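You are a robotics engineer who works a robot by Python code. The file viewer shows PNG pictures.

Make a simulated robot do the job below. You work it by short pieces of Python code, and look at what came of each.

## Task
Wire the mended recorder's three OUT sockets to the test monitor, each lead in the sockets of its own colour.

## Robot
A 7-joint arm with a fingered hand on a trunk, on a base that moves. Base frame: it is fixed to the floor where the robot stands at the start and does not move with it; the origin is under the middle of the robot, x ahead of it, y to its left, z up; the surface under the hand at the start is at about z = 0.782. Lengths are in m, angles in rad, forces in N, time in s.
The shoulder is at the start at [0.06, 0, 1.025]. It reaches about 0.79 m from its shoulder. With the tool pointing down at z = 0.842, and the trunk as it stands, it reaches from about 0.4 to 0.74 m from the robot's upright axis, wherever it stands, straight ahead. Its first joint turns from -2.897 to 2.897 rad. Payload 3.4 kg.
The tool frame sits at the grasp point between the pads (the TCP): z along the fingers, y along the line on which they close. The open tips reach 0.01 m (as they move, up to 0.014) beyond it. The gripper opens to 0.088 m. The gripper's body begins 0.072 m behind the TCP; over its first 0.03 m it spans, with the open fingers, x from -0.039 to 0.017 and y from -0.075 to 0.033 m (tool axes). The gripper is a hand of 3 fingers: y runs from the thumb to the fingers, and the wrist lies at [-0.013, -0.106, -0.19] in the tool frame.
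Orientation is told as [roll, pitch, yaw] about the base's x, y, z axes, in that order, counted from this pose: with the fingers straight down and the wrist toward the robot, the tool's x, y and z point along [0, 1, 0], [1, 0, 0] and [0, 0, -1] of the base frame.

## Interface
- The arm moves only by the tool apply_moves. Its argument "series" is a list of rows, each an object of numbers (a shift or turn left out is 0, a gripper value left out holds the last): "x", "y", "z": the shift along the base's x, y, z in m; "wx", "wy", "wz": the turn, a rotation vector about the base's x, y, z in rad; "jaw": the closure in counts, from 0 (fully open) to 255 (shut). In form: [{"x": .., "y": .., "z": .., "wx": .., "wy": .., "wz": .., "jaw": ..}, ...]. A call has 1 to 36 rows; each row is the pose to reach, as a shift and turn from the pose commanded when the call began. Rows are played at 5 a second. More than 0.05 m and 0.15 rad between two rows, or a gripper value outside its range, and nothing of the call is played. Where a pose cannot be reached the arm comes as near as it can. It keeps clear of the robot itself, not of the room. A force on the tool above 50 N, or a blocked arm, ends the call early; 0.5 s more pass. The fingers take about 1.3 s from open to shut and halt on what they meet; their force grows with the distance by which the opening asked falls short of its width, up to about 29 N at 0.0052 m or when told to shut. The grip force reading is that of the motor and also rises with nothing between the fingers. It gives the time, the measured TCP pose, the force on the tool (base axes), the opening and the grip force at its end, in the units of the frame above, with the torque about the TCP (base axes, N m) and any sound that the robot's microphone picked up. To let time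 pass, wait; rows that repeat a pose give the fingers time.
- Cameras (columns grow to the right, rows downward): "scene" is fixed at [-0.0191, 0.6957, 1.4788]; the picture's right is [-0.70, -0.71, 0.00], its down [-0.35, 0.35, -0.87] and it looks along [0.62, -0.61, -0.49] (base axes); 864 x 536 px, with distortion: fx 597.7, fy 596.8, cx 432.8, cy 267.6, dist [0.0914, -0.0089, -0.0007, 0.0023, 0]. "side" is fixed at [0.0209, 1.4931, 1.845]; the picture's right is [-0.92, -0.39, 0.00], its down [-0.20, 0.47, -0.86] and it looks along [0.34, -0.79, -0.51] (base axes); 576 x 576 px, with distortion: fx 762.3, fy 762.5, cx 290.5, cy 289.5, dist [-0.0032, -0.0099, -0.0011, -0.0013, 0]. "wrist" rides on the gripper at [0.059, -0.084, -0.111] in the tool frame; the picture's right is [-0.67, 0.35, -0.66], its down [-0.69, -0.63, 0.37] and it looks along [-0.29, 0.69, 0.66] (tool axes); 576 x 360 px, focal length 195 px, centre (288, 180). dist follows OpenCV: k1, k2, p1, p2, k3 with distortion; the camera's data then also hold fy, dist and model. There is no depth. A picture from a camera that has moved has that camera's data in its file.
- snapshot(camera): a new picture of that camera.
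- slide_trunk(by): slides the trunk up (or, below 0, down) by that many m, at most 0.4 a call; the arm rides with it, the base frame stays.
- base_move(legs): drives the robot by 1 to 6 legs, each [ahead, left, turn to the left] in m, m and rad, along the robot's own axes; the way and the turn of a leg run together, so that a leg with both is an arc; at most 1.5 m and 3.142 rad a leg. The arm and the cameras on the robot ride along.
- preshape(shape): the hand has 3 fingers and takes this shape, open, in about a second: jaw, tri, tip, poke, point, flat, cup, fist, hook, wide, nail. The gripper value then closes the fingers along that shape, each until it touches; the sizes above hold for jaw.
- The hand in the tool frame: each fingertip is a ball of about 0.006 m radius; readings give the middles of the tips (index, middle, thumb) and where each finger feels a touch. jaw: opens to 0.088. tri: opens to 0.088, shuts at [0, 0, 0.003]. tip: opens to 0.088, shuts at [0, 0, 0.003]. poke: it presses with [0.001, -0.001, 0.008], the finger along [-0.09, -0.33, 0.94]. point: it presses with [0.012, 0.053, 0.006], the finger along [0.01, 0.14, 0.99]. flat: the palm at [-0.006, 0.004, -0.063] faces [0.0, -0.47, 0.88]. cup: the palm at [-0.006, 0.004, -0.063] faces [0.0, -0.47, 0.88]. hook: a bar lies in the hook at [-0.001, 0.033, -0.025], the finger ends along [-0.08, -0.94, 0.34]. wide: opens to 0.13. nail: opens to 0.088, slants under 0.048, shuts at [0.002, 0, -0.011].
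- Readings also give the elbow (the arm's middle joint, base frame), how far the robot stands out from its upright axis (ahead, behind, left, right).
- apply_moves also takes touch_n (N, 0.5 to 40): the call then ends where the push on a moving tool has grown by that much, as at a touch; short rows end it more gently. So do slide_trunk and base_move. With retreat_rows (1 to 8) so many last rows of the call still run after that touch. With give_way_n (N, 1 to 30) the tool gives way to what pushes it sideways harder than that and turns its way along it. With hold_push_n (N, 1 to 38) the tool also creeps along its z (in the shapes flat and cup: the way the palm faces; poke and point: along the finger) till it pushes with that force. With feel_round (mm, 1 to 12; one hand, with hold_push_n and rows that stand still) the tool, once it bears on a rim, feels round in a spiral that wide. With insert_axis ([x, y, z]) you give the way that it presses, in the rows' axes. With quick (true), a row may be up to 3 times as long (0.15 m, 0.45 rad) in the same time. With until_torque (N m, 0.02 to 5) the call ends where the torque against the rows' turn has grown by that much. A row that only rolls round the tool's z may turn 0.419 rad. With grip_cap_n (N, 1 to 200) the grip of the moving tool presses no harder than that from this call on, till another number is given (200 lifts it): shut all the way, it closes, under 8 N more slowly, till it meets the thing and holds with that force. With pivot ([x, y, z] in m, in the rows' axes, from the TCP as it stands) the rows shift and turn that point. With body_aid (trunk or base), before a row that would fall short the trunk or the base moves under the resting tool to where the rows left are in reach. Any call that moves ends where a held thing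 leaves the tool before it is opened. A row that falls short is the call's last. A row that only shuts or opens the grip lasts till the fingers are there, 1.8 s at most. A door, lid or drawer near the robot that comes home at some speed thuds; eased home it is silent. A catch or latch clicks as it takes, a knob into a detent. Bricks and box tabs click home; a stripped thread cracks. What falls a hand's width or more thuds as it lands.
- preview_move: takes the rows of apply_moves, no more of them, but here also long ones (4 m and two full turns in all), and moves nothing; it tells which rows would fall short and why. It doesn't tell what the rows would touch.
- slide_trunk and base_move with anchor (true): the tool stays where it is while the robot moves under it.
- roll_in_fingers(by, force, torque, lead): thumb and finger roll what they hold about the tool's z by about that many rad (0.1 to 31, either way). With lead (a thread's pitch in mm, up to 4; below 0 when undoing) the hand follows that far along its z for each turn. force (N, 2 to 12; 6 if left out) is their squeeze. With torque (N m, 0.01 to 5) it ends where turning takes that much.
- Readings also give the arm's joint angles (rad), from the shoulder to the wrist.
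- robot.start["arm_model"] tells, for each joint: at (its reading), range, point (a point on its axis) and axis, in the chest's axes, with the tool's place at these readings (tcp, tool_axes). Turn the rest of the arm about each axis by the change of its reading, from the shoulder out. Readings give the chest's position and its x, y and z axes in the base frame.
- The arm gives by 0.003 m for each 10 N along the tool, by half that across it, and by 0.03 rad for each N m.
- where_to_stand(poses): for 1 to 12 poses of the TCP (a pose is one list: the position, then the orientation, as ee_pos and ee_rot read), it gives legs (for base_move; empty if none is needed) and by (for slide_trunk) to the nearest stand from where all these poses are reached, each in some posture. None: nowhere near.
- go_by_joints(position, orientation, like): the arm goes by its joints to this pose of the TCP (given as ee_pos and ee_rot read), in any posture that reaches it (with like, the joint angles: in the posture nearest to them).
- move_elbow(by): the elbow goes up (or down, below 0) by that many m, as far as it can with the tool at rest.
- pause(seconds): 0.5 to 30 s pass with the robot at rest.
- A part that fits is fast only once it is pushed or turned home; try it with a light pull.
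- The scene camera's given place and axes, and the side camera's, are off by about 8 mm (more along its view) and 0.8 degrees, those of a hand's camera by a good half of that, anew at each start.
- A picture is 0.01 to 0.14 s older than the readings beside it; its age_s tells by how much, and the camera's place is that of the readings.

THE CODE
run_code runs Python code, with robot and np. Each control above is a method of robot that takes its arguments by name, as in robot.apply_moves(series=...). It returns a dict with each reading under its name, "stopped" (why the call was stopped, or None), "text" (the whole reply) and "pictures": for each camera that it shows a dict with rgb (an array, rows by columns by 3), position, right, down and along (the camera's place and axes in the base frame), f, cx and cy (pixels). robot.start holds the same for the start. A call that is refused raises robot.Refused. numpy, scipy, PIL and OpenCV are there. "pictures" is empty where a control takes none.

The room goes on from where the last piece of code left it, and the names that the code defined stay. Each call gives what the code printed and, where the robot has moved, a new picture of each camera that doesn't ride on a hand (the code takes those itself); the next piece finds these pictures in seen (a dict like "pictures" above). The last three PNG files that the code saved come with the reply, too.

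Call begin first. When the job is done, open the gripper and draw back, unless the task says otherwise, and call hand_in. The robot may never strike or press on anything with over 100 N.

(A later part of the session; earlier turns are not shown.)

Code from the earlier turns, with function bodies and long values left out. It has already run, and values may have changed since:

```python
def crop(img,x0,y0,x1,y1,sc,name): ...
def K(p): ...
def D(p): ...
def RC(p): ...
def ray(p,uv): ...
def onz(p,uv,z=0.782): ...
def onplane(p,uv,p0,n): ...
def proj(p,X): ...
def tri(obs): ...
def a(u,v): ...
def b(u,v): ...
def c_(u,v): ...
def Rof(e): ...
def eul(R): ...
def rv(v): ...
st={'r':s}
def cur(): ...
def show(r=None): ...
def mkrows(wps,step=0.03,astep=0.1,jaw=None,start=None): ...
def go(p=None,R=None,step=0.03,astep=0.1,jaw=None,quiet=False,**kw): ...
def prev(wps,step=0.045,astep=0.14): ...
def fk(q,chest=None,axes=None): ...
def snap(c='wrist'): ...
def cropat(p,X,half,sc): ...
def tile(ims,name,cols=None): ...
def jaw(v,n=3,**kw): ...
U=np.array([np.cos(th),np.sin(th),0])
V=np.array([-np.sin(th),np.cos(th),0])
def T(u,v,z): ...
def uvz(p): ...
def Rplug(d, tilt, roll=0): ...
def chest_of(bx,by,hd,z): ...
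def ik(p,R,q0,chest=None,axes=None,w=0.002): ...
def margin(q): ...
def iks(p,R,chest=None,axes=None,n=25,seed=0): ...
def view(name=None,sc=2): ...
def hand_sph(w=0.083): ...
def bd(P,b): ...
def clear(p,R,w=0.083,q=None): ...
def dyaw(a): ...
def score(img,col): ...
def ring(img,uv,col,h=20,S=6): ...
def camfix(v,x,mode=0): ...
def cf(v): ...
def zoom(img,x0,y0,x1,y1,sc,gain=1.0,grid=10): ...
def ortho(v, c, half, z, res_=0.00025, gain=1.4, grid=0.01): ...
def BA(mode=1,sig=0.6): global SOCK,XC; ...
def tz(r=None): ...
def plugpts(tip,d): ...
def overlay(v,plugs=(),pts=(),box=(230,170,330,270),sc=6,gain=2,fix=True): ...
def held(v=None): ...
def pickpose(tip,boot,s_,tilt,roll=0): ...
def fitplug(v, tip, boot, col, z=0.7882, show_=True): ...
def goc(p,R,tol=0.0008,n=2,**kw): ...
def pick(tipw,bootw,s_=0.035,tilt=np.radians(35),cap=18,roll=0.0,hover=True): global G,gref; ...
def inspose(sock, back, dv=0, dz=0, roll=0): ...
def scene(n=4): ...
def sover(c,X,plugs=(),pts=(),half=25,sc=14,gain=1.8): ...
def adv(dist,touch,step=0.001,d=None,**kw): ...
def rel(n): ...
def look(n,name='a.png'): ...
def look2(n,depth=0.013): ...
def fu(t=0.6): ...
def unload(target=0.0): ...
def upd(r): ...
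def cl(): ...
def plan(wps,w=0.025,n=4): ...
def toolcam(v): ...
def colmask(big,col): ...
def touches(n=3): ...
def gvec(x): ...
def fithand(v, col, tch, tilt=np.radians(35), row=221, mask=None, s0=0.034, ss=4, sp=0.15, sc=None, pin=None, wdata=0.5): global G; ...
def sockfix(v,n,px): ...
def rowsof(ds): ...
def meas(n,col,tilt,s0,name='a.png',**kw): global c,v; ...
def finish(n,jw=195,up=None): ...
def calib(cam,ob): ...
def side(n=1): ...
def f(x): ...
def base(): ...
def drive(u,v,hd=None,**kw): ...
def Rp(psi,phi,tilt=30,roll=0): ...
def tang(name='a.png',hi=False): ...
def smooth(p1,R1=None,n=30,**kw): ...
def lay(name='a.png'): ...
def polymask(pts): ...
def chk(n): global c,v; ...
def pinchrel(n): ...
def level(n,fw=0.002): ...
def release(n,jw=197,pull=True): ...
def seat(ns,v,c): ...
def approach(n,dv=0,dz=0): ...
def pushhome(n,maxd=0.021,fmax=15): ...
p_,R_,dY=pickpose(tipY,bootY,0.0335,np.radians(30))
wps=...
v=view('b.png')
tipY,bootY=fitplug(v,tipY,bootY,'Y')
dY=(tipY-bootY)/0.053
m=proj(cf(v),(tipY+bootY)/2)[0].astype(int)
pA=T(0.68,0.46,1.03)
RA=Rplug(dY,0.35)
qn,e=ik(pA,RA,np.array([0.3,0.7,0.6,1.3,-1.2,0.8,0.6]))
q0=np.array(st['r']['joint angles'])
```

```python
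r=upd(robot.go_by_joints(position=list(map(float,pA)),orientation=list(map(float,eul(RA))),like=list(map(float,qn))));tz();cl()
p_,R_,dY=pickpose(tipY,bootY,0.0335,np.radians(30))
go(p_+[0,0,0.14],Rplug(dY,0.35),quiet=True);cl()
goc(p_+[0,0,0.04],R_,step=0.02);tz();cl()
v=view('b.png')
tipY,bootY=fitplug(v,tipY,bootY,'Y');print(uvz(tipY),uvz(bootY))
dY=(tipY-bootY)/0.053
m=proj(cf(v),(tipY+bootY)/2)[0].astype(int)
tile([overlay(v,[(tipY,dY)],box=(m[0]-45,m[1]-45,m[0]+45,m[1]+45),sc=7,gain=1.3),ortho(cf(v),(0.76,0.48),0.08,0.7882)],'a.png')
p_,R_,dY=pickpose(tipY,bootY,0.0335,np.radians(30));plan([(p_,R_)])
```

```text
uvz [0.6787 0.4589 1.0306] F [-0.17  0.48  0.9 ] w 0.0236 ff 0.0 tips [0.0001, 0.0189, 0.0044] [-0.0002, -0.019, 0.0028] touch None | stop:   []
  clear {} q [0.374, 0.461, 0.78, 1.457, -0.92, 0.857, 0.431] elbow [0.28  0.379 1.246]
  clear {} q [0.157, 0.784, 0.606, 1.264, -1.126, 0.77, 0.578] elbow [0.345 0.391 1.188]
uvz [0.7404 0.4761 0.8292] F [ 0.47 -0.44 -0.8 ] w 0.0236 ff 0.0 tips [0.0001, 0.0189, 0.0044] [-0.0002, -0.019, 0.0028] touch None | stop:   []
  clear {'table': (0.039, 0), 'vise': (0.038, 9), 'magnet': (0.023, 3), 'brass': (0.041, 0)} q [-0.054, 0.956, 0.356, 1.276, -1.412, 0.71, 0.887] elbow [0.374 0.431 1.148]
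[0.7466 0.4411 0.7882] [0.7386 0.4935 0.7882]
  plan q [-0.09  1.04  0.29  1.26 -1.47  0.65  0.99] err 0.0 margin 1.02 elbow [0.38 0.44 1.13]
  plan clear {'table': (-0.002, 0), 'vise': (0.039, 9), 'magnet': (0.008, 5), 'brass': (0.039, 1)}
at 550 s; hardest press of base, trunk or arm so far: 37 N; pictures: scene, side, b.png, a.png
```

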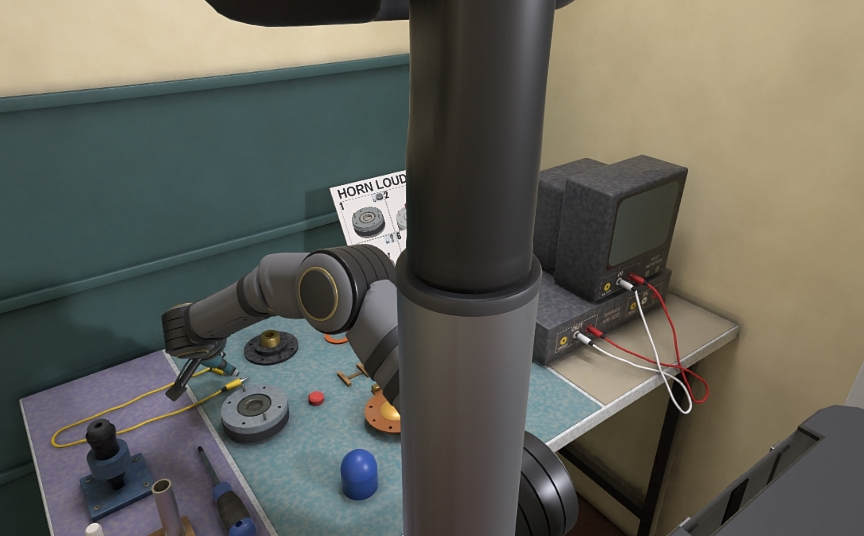

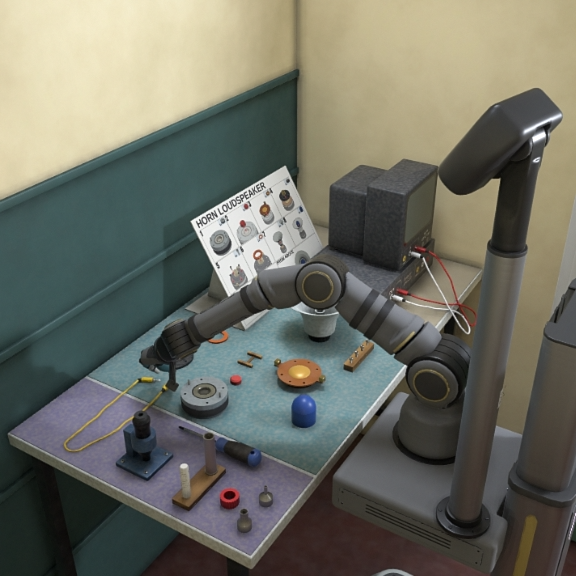

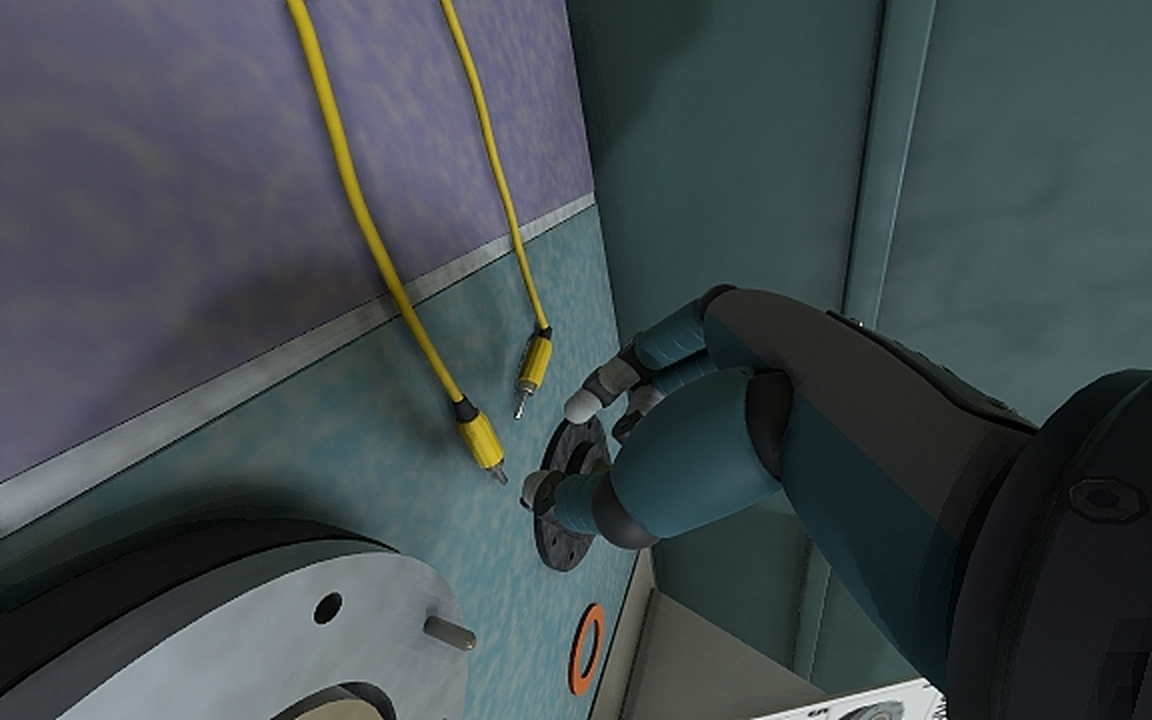

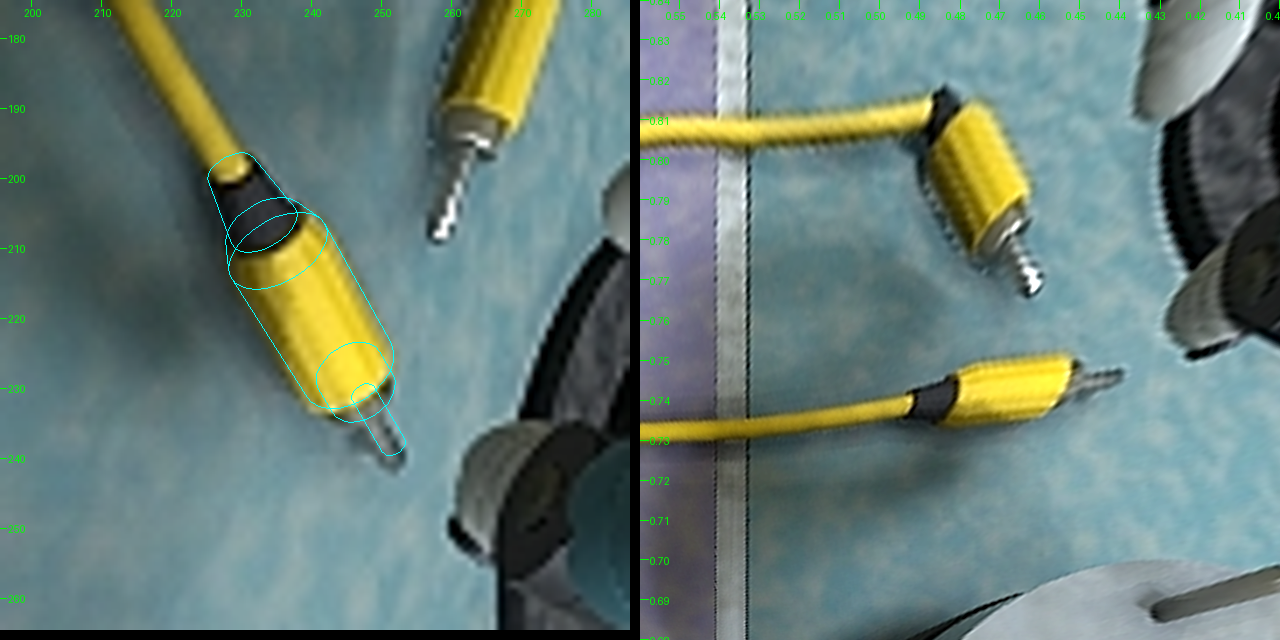

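```python
print(hand_sph(0.025).round(3))
r=goc(p_+[0,0,0.018],R_,step=0.005,touch_n=2.0);tz();cl()
v=view('b.png')
t2,b2=fitplug(v,tipY,bootY,'Y');print(uvz(t2),uvz(b2))
d2=(t2-b2)/0.053
m=proj(cf(v),(t2+b2)/2)[0].astype(int)
s_=side()
tile([overlay(v,[(t2,d2)],box=(m[0]-45,m[1]-45,m[0]+45,m[1]+45),sc=7,gain=1.3),zoom(s_['rgb'],120,330,240,440,6)],'a.png')
```

```text
[[ 0.     0.019  0.003  0.006]
 [ 0.    -0.019  0.003  0.006]
 [ 0.     0.024 -0.015  0.008]
 [ 0.    -0.024 -0.015  0.009]
 [ 0.003  0.035 -0.04   0.01 ]
 [ 0.    -0.033 -0.045  0.012]
 [-0.012  0.02  -0.035  0.013]
 [ 0.     0.02  -0.075  0.024]
 [-0.012 -0.03  -0.09   0.03 ]
 [ 0.06  -0.09  -0.118  0.024]
 [-0.013 -0.068 -0.14   0.05 ]
 [-0.013 -0.106 -0.19   0.06 ]]
uvz [0.7416 0.4739 0.8069] F [-0.51 -0.68 -0.3 ] w 0.0236 ff 0.0 tips [0.0001, 0.0189, 0.0044] [-0.0002, -0.019, 0.0028] touch None | stop:   []
  clear {'table': (0.016, 0), 'vise': (0.04, 9), 'magnet': (0.011, 5), 'brass': (0.039, 1)} q [-0.047, 1.005, 0.36, 1.272, -1.482, 0.695, 0.953] elbow [0.378 0.429 1.138]
[0.7476 0.4415 0.7882] [0.7385 0.4937 0.7882]
at 552 s; hardest press of base, trunk or arm so far: 37 N; pictures: scene, side, b.png, a.png
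```

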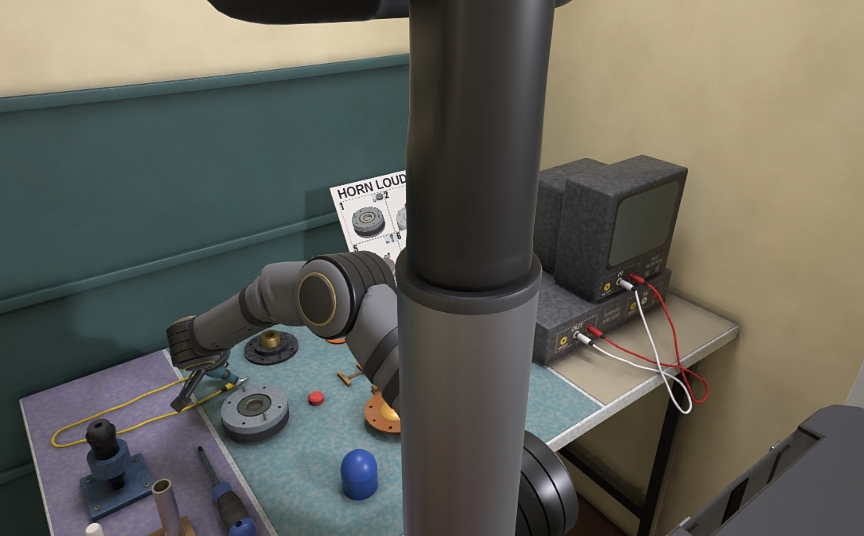

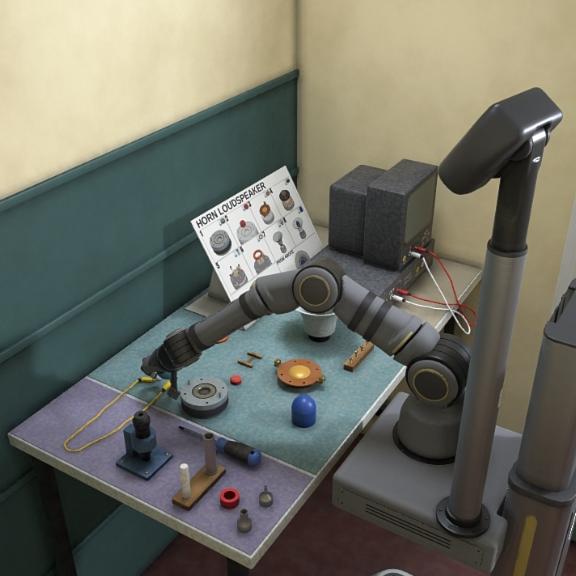

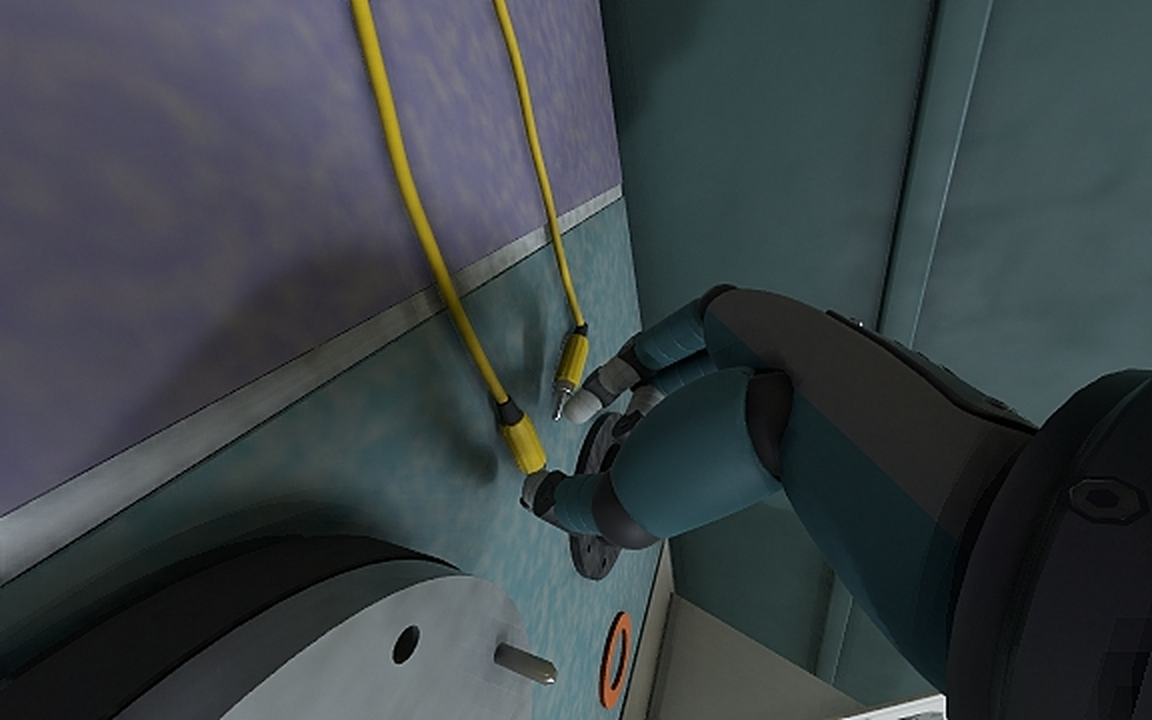

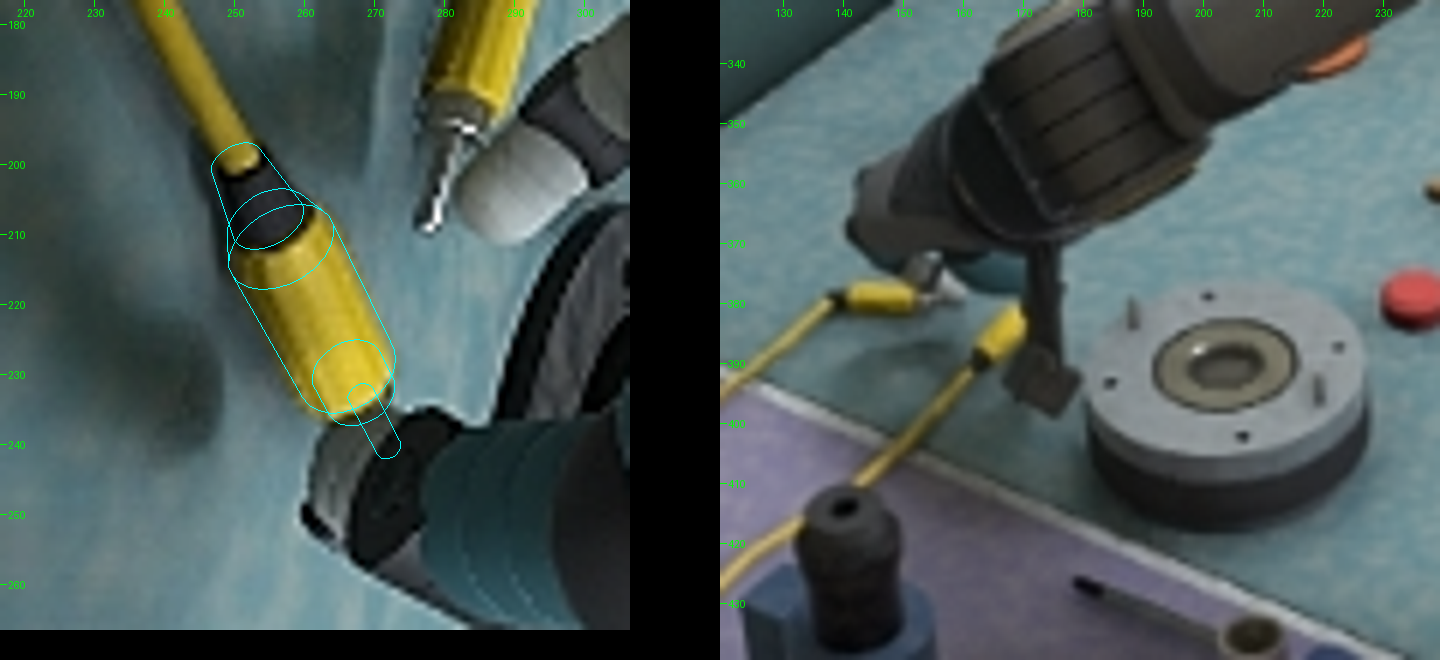

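```python
tipY=(tipY+t2)/2;bootY=(bootY+b2)/2;dY=(tipY-bootY)/np.linalg.norm(tipY-bootY)
ims=pick(tipY+0.0007*dY,bootY,s_=0.0335,tilt=np.radians(30),cap=18,hover=False)
tile(ims,'a.png')
print(np.degrees(np.arctan2(dY@V,dY@U)))
```

```text
uvz [0.7432 0.4741 0.799 ] F [-0.07 -0.21  0.6 ] w 0.0236 ff 0.1 tips [0.0001, 0.0189, 0.0044] [-0.0002, -0.019, 0.0028] touch None | stop:   []
uvz [0.7422 0.4748 0.7926] F [ 0.2  -0.68  0.5 ] w 0.024 ff 0.1 tips [0.0001, 0.0189, 0.0044] [-0.0002, -0.019, 0.0028] touch None | stop: stopped in row 9: the force on the tool changed by as much a  []
uvz [0.7428 0.4753 0.7929] F [0.45 0.45 1.69] w 0.0025 ff 6.7 tips [0.0012, 0.0069, 0.0042] [-0.0005, -0.0113, 0.0031] touch [[0.001, 0.0047, 0.005], None, [0.0001, -0.0066, 0.0035]] | stop:   []
uvz [0.7429 0.4751 0.7927] F [0.01 0.24 1.99] w 0.0047 ff 8.2 tips [0.0012, 0.0069, 0.0043] [-0.0004, -0.0108, 0.0016] touch [[0.0014, 0.0059, 0.0052], None, [0.0003, -0.0057, 0.0031]] | stop:   []
{'tip': array([-0.0278, -0.0014,  0.0214]), 'd': array([-0.8643, -0.0031,  0.5029])}
-80.75888193021143
at 558 s; hardest press of base, trunk or arm so far: 37 N; pictures: scene, side, a.png
```

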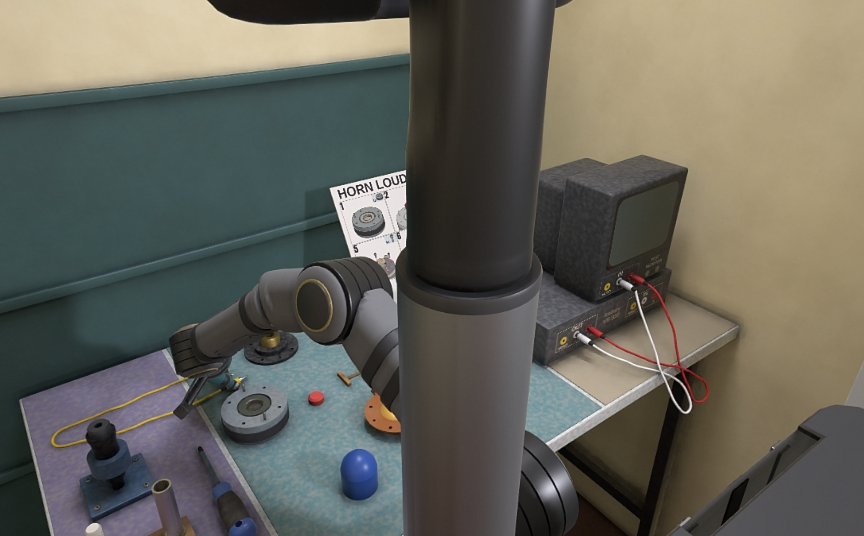

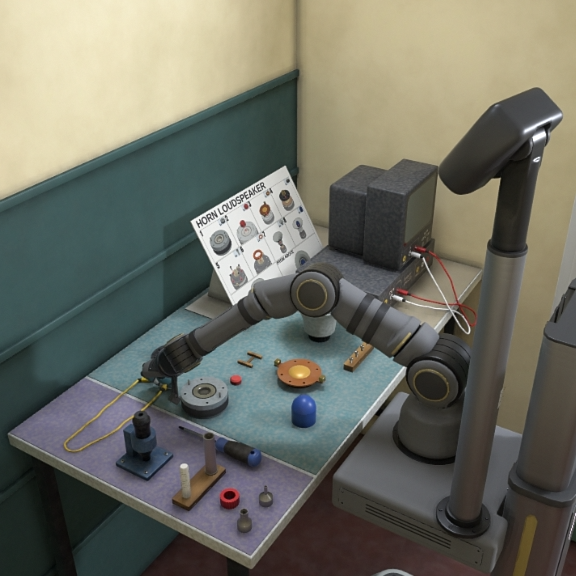

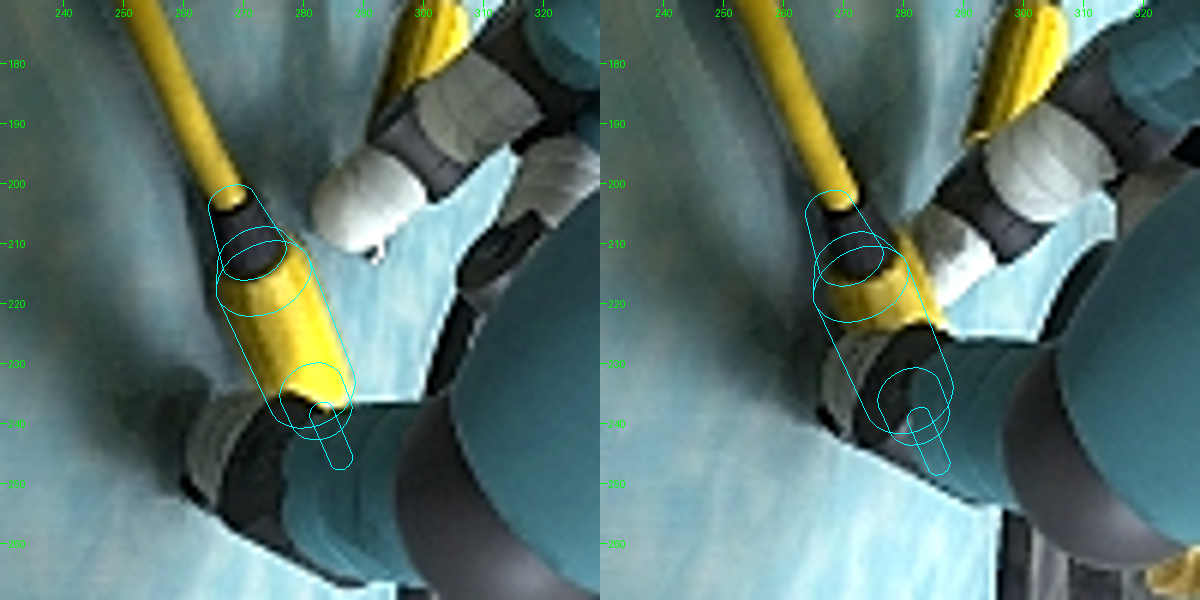

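```python
wps=[(T(0.745,0.480,0.86),Rp(-79,3)),(T(0.755,0.50,0.95),Rp(-66,22)),(T(0.765,0.55,1.05),Rp(-60,48)),(T(0.745,0.57,1.09),Rp(-62,58))]
plan(wps)
print(robot.preview_move(series=mkrows(wps,0.05,0.15))['text'][:300])
r=go(cur()[0]+[0,0,0.015],None,step=0.003,quiet=True);tz()
r=go(*wps[0],step=0.008,astep=0.04,quiet=True);tz()
v=view();i1=overlay(v,[held(v)])
r=go(*wps[1],step=0.008,astep=0.04,quiet=True);tz();cl()
v=view();i2=overlay(v,[held(v)])
tile([i1,i2],'a.png')
```

```text
plan q [-0.05  0.91  0.38  1.28 -1.4   0.74  0.8 ] err 0.0 margin 1.15 elbow [0.37 0.43 1.16]
  plan q [-0.17  0.76  0.31  1.33 -1.55  0.78  0.63] err 0.0 margin 1.23 elbow [0.34 0.45 1.19]
  plan q [-0.43  0.76  0.14  1.22 -1.76  0.94  0.5 ] err 0.0 margin 1.06 elbow [0.33 0.5  1.19]
  plan q [-0.6   0.75 -0.01  1.21 -1.76  1.05  0.45] err 0.0 margin 0.96 elbow [0.31 0.52 1.19]
  plan clear {'table': (0.019, 1), 'vise': (0.037, 9), 'magnet': (0.013, 5), 'brass': (0.04, 1)}
every row is in reach
fingertips at the last pose, as now bent (base frame): [[0.826, 0.458, 1.088], [0.798, 0.504, 1.098], [0.808, 0.454, 1.089]]
uvz [0.742  0.4749 0.8068] F [0.64 0.49 0.  ] w 0.0036 ff 8.0 tips [0.0012, 0.0069, 0.0043] [-0.0004, -0.0108, 0.0016] touch [[0.0006, 0.0042, 0.004], None, [0.0004, -0.0068, 0.003]] | stop:   []
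uvz [0.744  0.4815 0.8593] F [-0.88  0.48  0.2 ] w 0.0036 ff 8.0 tips [0.0012, 0.0069, 0.0043] [-0.0004, -0.0108, 0.0016] touch [[-0.0005, 0.005, 0.0038], None, [-0.0007, -0.006, 0.0026]] | stop:   []
uvz [0.7546 0.4986 0.9519] F [-0.47 -0.27 -0.3 ] w 0.005 ff 8.4 tips [0.0012, 0.0069, 0.0043] [-0.0009, -0.0104, 0.0036] touch [[0.0004, 0.0036, 0.0037], None, [0.0006, -0.0075, 0.0036]] | stop:   []
  clear {'vise': (0.059, 9)} q [-0.155, 0.766, 0.332, 1.319, -1.552, 0.787, 0.611] elbow [0.342 0.452 1.191]
at 564 s; hardest press of base, trunk or arm so far: 37 N; pictures: scene, side, a.png
```

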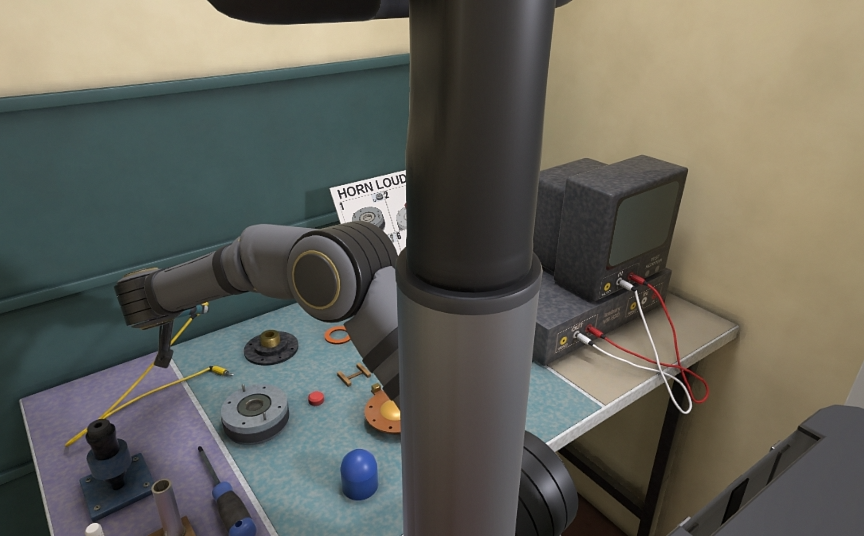

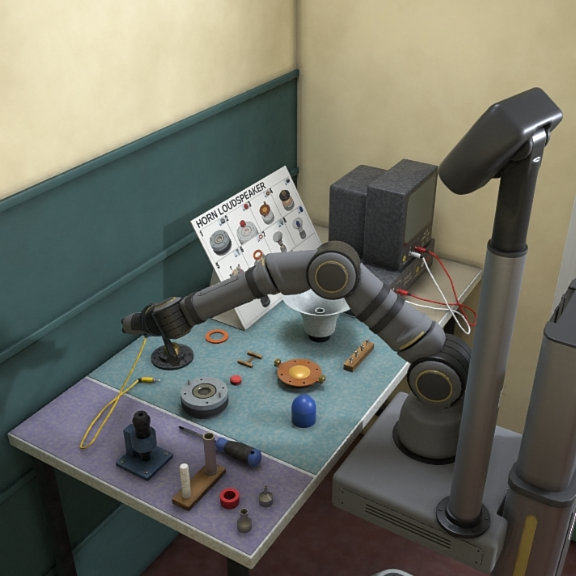

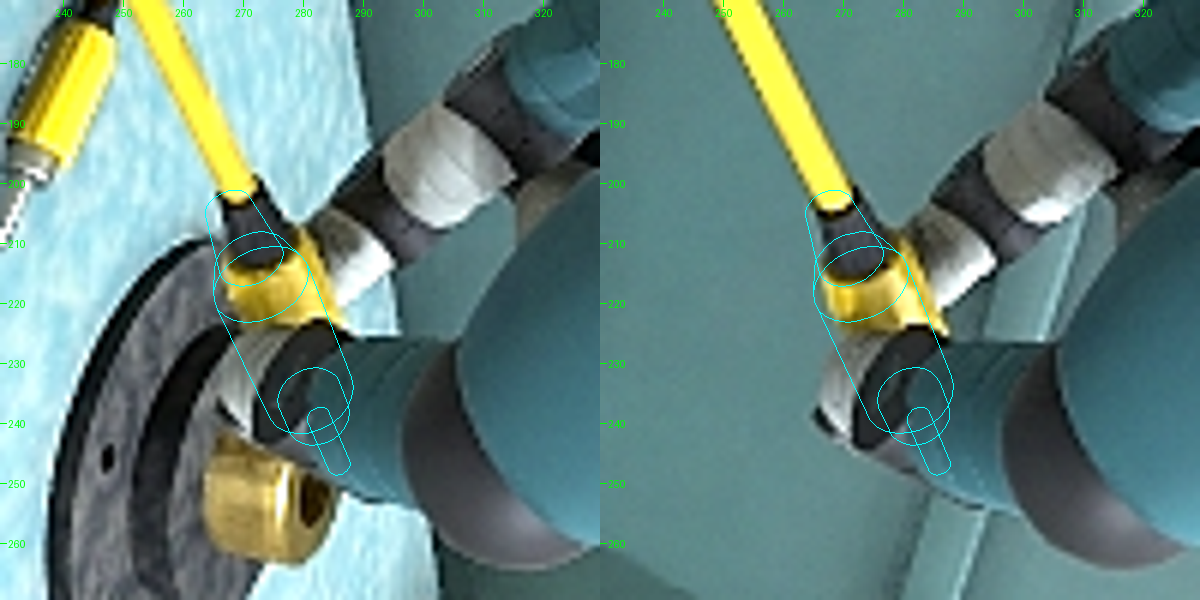

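```python
r=go(T(0.77,0.55,1.05),Rp(-60,48),step=0.008,astep=0.04,quiet=True);tz()
r=go(T(0.76,0.575,1.09),Rp(-62,58),step=0.008,astep=0.04,quiet=True);tz();cl()
r=upd(robot.slide_trunk(by=0.08,touch_n=6));tz();base()
wps=[(T(0.755,0.575,1.24),Rp(-60,68)),(T(0.75,0.575,1.30),Rp(-60,68)),(T(0.745,0.57,1.385),Rp(-60,68))]
plan(wps);print(robot.preview_move(series=mkrows(wps,0.05,0.15))['text'][:300])
v=view('b.png');i2=overlay(v,[held(v)]);tile([i2],'a.png')
```

```text
uvz [0.7711 0.5514 1.0496] F [-0.06 -0.31  0.  ] w 0.0047 ff 8.2 tips [0.0012, 0.0069, 0.0043] [-0.0009, -0.0104, 0.0036] touch [[0.001, 0.0052, 0.0032], None, [0.0001, -0.006, 0.0036]] | stop:   []
uvz [0.7606 0.5738 1.0899] F [-0.23 -0.54 -0.3 ] w 0.0047 ff 8.3 tips [0.0012, 0.0069, 0.0043] [-0.0009, -0.0104, 0.0036] touch [[0.001, 0.0052, 0.0027], None, [0.0001, -0.0054, 0.0031]] | stop:   []
  clear {} q [-0.461, 0.831, 0.215, 1.075, -1.866, 1.108, 0.365] elbow [0.332 0.51  1.175]
uvz [0.7604 0.5729 1.1718] F [-0.48 -0.88  0.  ] w 0.0032 ff 7.9 tips [0.0015, 0.0091, 0.0043] [0.0002, -0.0098, 0.0028] touch [[-0.0004, 0.0057, 0.0041], None, [0.0, -0.0064, 0.0033]] | stop:   []
  base [0.082 0.408] -0.147 chest [0.082 0.409 1.103] stop None
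  plan q [-0.6   0.73 -0.02  1.11 -1.86  1.03  0.3 ] err 0.0 margin 0.98 elbow [0.31 0.52 1.27]
  plan q [-0.65  0.69 -0.12  0.99 -1.7   0.97  0.12] err 0.0 margin 0.95 elbow [0.3  0.52 1.28]
  plan q [-0.62  0.73 -0.09  0.63 -1.5   0.95 -0.26] err 0.0 margin 0.6 elbow [0.31 0.52 1.27]
  plan clear {}
every row is in reach
fingertips at the last pose, as now bent (base frame): [[0.828, 0.46, 1.382], [0.797, 0.506, 1.383], [0.809, 0.454, 1.383]]
at 575 s; hardest press of base, trunk or arm so far: 37 N; pictures: scene, side, b.png, a.png
```

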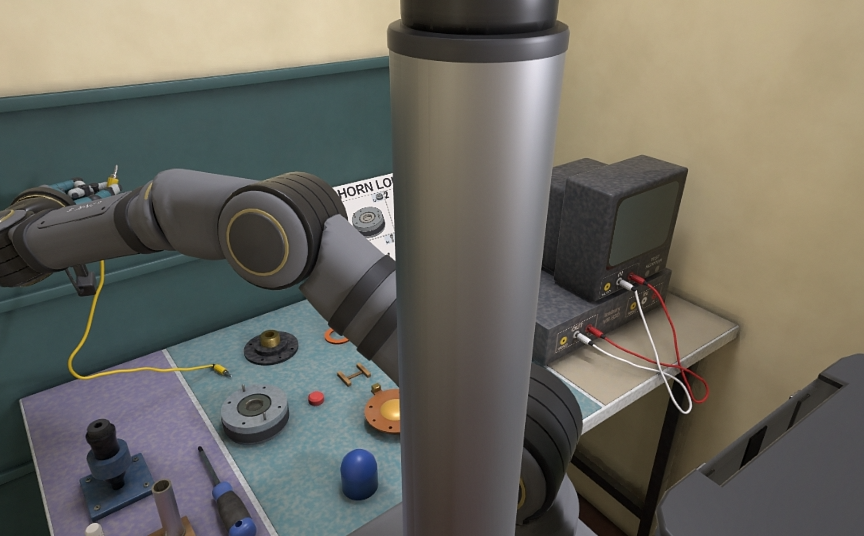

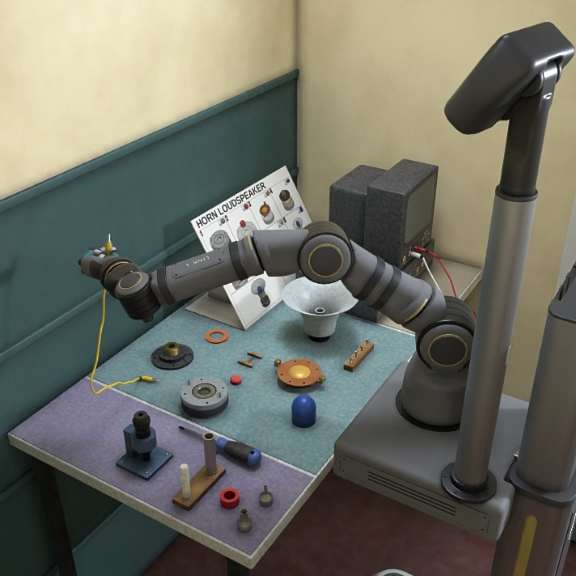

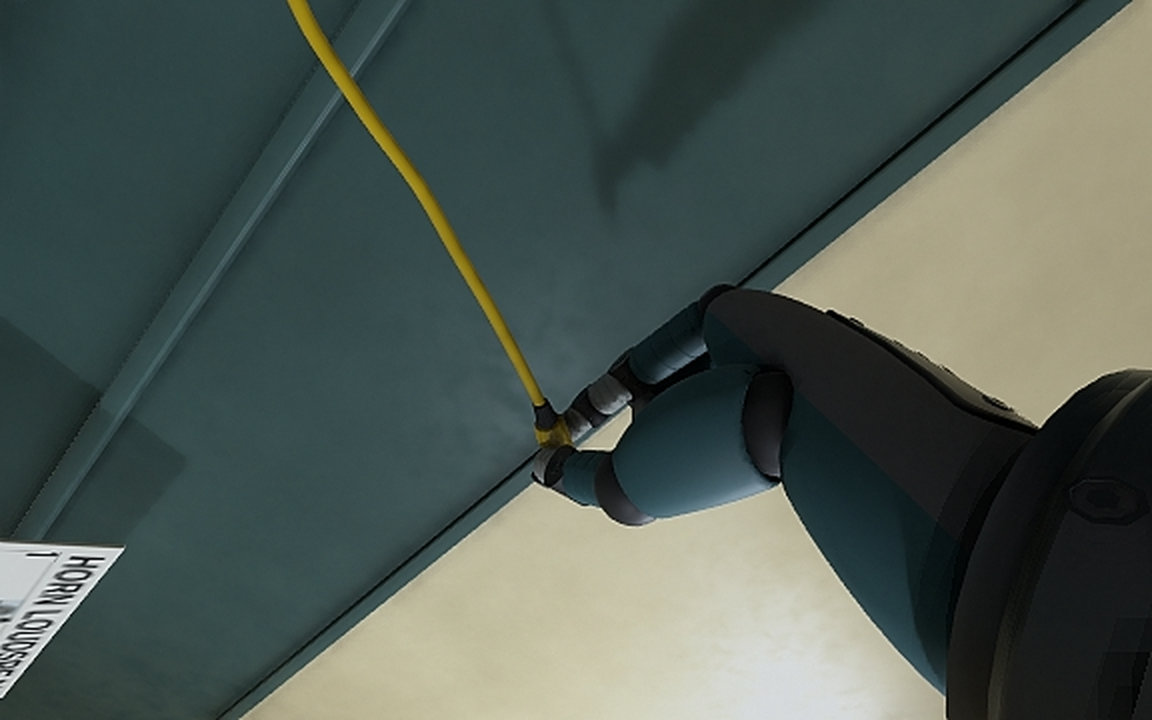

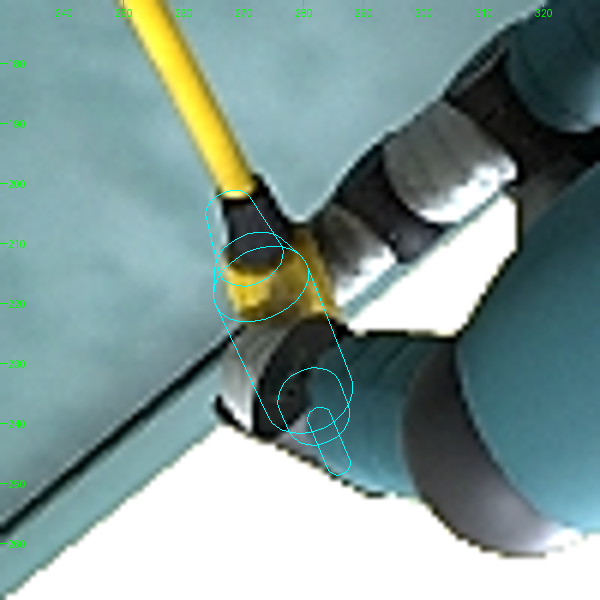

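```python
for w_ in [(T(0.755,0.57,1.24),Rp(-60,68)),(T(0.755,0.555,1.30),Rp(-60,68)),(T(0.745,0.55,1.385),Rp(-60,68))]:
    r=go(*w_,step=0.005,astep=0.04,quiet=True);tz()
    if r['stopped']: break
cl()
upd(robot.pause(seconds=3))
v=view();i2=overlay(v,[held(v)]);tile([i2],'a.png')
```

```text
uvz [0.7536 0.5713 1.2392] F [ 0.06 -0.4  -0.1 ] w 0.0031 ff 8.0 tips [0.0004, 0.0091, 0.0043] [-0.001, -0.0097, 0.0025] touch [[-0.0005, 0.0055, 0.0035], None, [0.0001, -0.0058, 0.0026]] | stop:   []
uvz [0.758  0.5557 1.2993] F [-0.03  0.2   0.1 ] w 0.0031 ff 7.9 tips [0.0004, 0.0091, 0.0043] [-0.0001, -0.0098, 0.0016] touch [[0.0, 0.0061, 0.0048], None, [-0.0001, -0.0058, 0.0022]] | stop:   []
uvz [0.7417 0.5515 1.3844] F [-0.01 -0.61 -0.2 ] w 0.0031 ff 7.3 tips [0.0004, 0.0091, 0.0043] [-0.0001, -0.0098, 0.0016] touch [[-0.0003, 0.0055, 0.0038], None, [0.0007, -0.0056, 0.0026]] | stop:   []
  clear {} q [-0.449, 0.632, 0.222, 0.808, -1.742, 0.991, -0.183] elbow [0.304 0.492 1.295]
at 588 s; hardest press of base, trunk or arm so far: 37 N; pictures: scene, side, a.png
```

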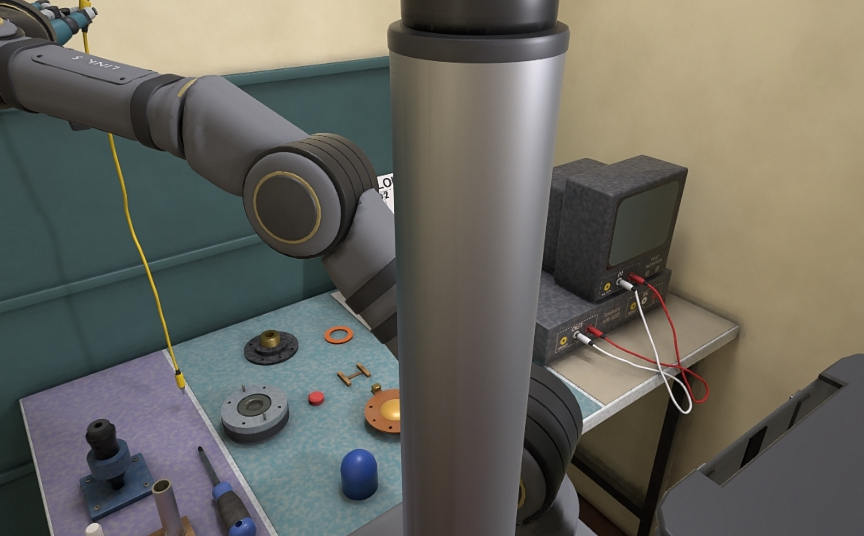

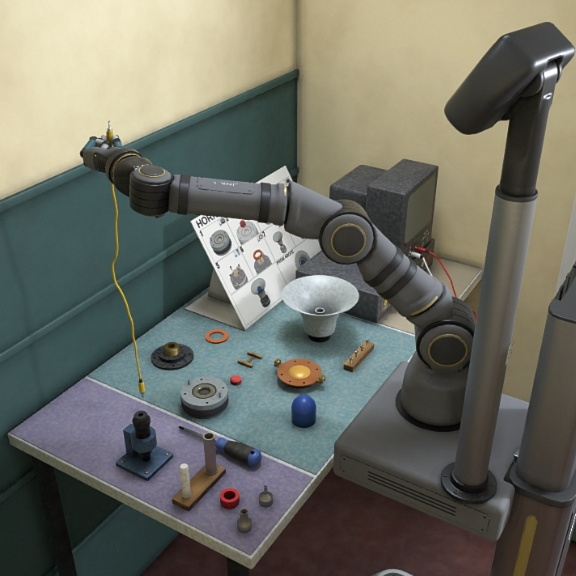

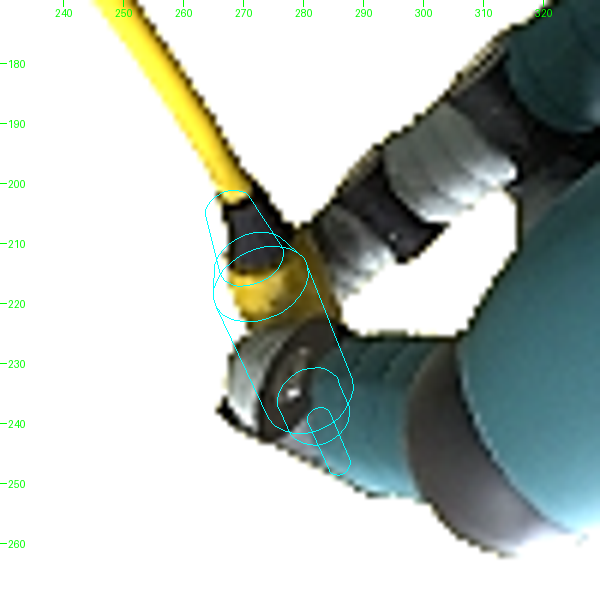

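```python
c=scene(1);d=side()
try: print(uvz(tri([(c,(184,394)),(d,(143,400))])))
except Exception as e: print(e)
wps=[(T(0.715,0.53,1.47),Rp(-55,70)),(T(0.55,0.42,1.48),Rp(-65,70))]
plan(wps);print(robot.preview_move(series=mkrows(wps,0.05,0.15))['text'][:300])
r=smooth(*wps[0],n=20);tz()
r=smooth(*wps[1],n=32);tz();cl()
v=view();i2=overlay(v,[held(v)]);tile([i2],'a.png')
```

```text
setting an array element with a sequence. The requested array has an inhomogeneous shape after 1 dimensions. The detected shape was (2,) + inhomogeneous part.
  plan q [-0.42  0.48  0.21  0.77 -1.58  0.86 -0.41] err 0.0 margin 0.74 elbow [0.28 0.48 1.32]
  plan q [-0.36 -0.24  0.14  1.61 -1.57  0.97 -0.25] err 0.0 margin 0.95 elbow [0.11 0.4  1.36]
  plan clear {}
every row is in reach
fingertips at the last pose, as now bent (base frame): [[0.615, 0.335, 1.48], [0.588, 0.383, 1.478], [0.596, 0.331, 1.48]]
uvz [0.7172 0.5271 1.4683] F [ 0.41 -0.04 -0.3 ] w 0.0031 ff 8.1 tips [0.0004, 0.0091, 0.0043] [-0.0001, -0.0098, 0.0016] touch [[0.0, 0.0057, 0.0047], None, [0.0002, -0.006, 0.0033]] | stop:   []
uvz [0.5473 0.4197 1.4827] F [-0.31  0.06 -0.7 ] w 0.0031 ff 8.2 tips [0.0004, 0.0091, 0.0043] [-0.0001, -0.0098, 0.0016] touch [[-0.0002, 0.0056, 0.0043], None, [0.0001, -0.0058, 0.0024]] | stop:   []
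  clear {} q [-0.223, -0.253, 0.244, 1.618, -1.546, 0.937, -0.241] elbow [0.106 0.41  1.368]
at 600 s; hardest press of base, trunk or arm so far: 37 N; pictures: scene, side, a.png
```

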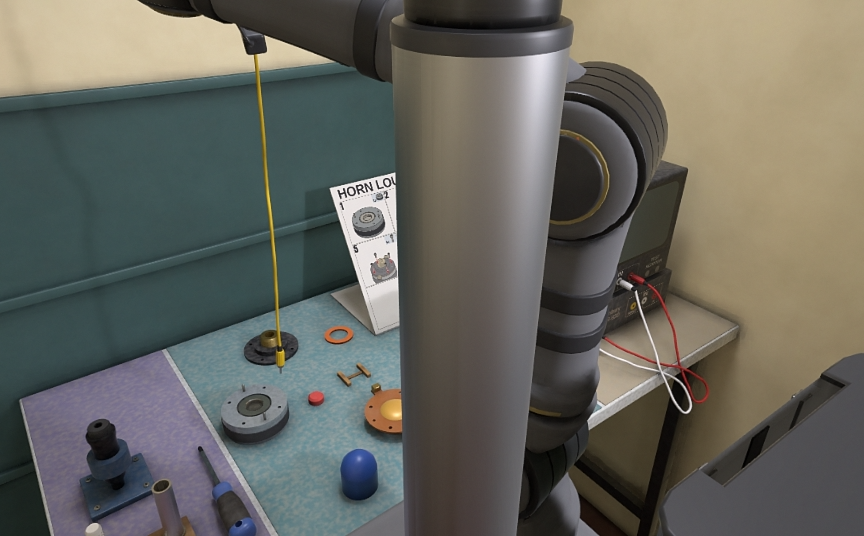

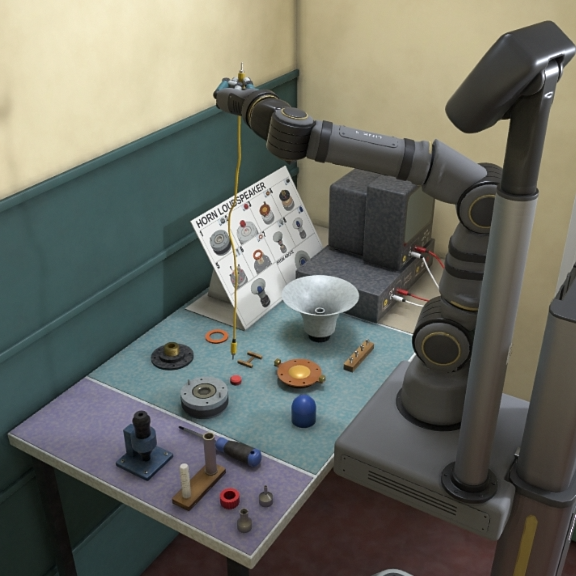

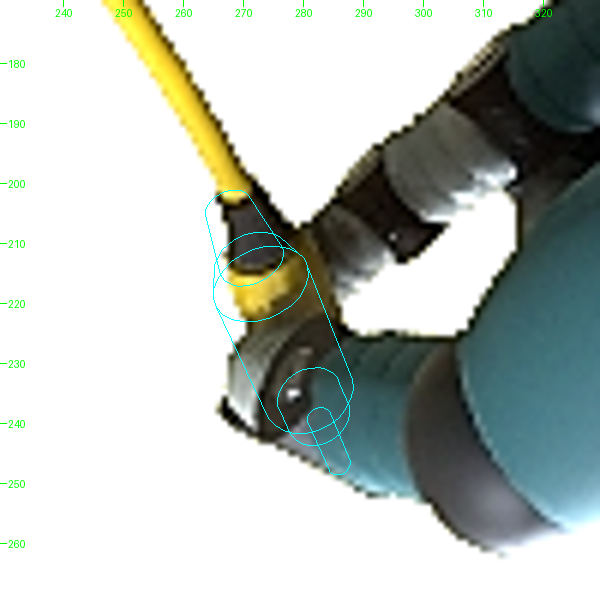

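```python
drive(-0.05,0.40,touch_n=10);tz()
r=smooth(T(0.375,0.39,1.49),None,n=16);tz();cl()
if not r['stopped']:
    drive(-0.048,0.125,touch_n=10);tz();cl()
v=view();i2=overlay(v,[held(v)]);tile([i2],'a.png')
```

```text
base [-0.052  0.4  ] -0.151 chest [-0.056  0.403  1.107] stop None
uvz [0.4109 0.4128 1.4827] F [ 0.14  0.42 -0.3 ] w 0.0031 ff 8.4 tips [0.0004, 0.0091, 0.0043] [-0.0001, -0.0098, 0.0016] touch [[0.0001, 0.0062, 0.0047], None, [-0.0002, -0.0051, 0.0036]] | stop:   []
uvz [0.3749 0.3897 1.4905] F [ 0.71  0.71 -0.4 ] w 0.0034 ff 8.1 tips [0.0004, 0.0091, 0.0043] [-0.0001, -0.0098, 0.0016] touch [[-0.0006, 0.0062, 0.0035], None, [-0.0005, -0.0056, 0.0029]] | stop:   []
  clear {} q [-0.23, -0.401, 0.199, 1.716, -1.482, 0.895, -0.305] elbow [-0.065  0.394  1.362]
  base [-0.052  0.125] -0.15 chest [-0.052  0.126  1.106] stop None
uvz [0.3774 0.1106 1.4897] F [-0.73  0.91  0.1 ] w 0.0039 ff 8.2 tips [0.0004, 0.0091, 0.0043] [-0.0001, -0.0098, 0.0016] touch [[-0.0001, 0.006, 0.0039], None, [0.0001, -0.0048, 0.0028]] | stop:   []
  clear {} q [-0.23, -0.401, 0.199, 1.716, -1.482, 0.897, -0.305] elbow [-0.061  0.116  1.36 ]
at 615 s; hardest press of base, trunk or arm so far: 37 N; pictures: scene, side, a.png
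```

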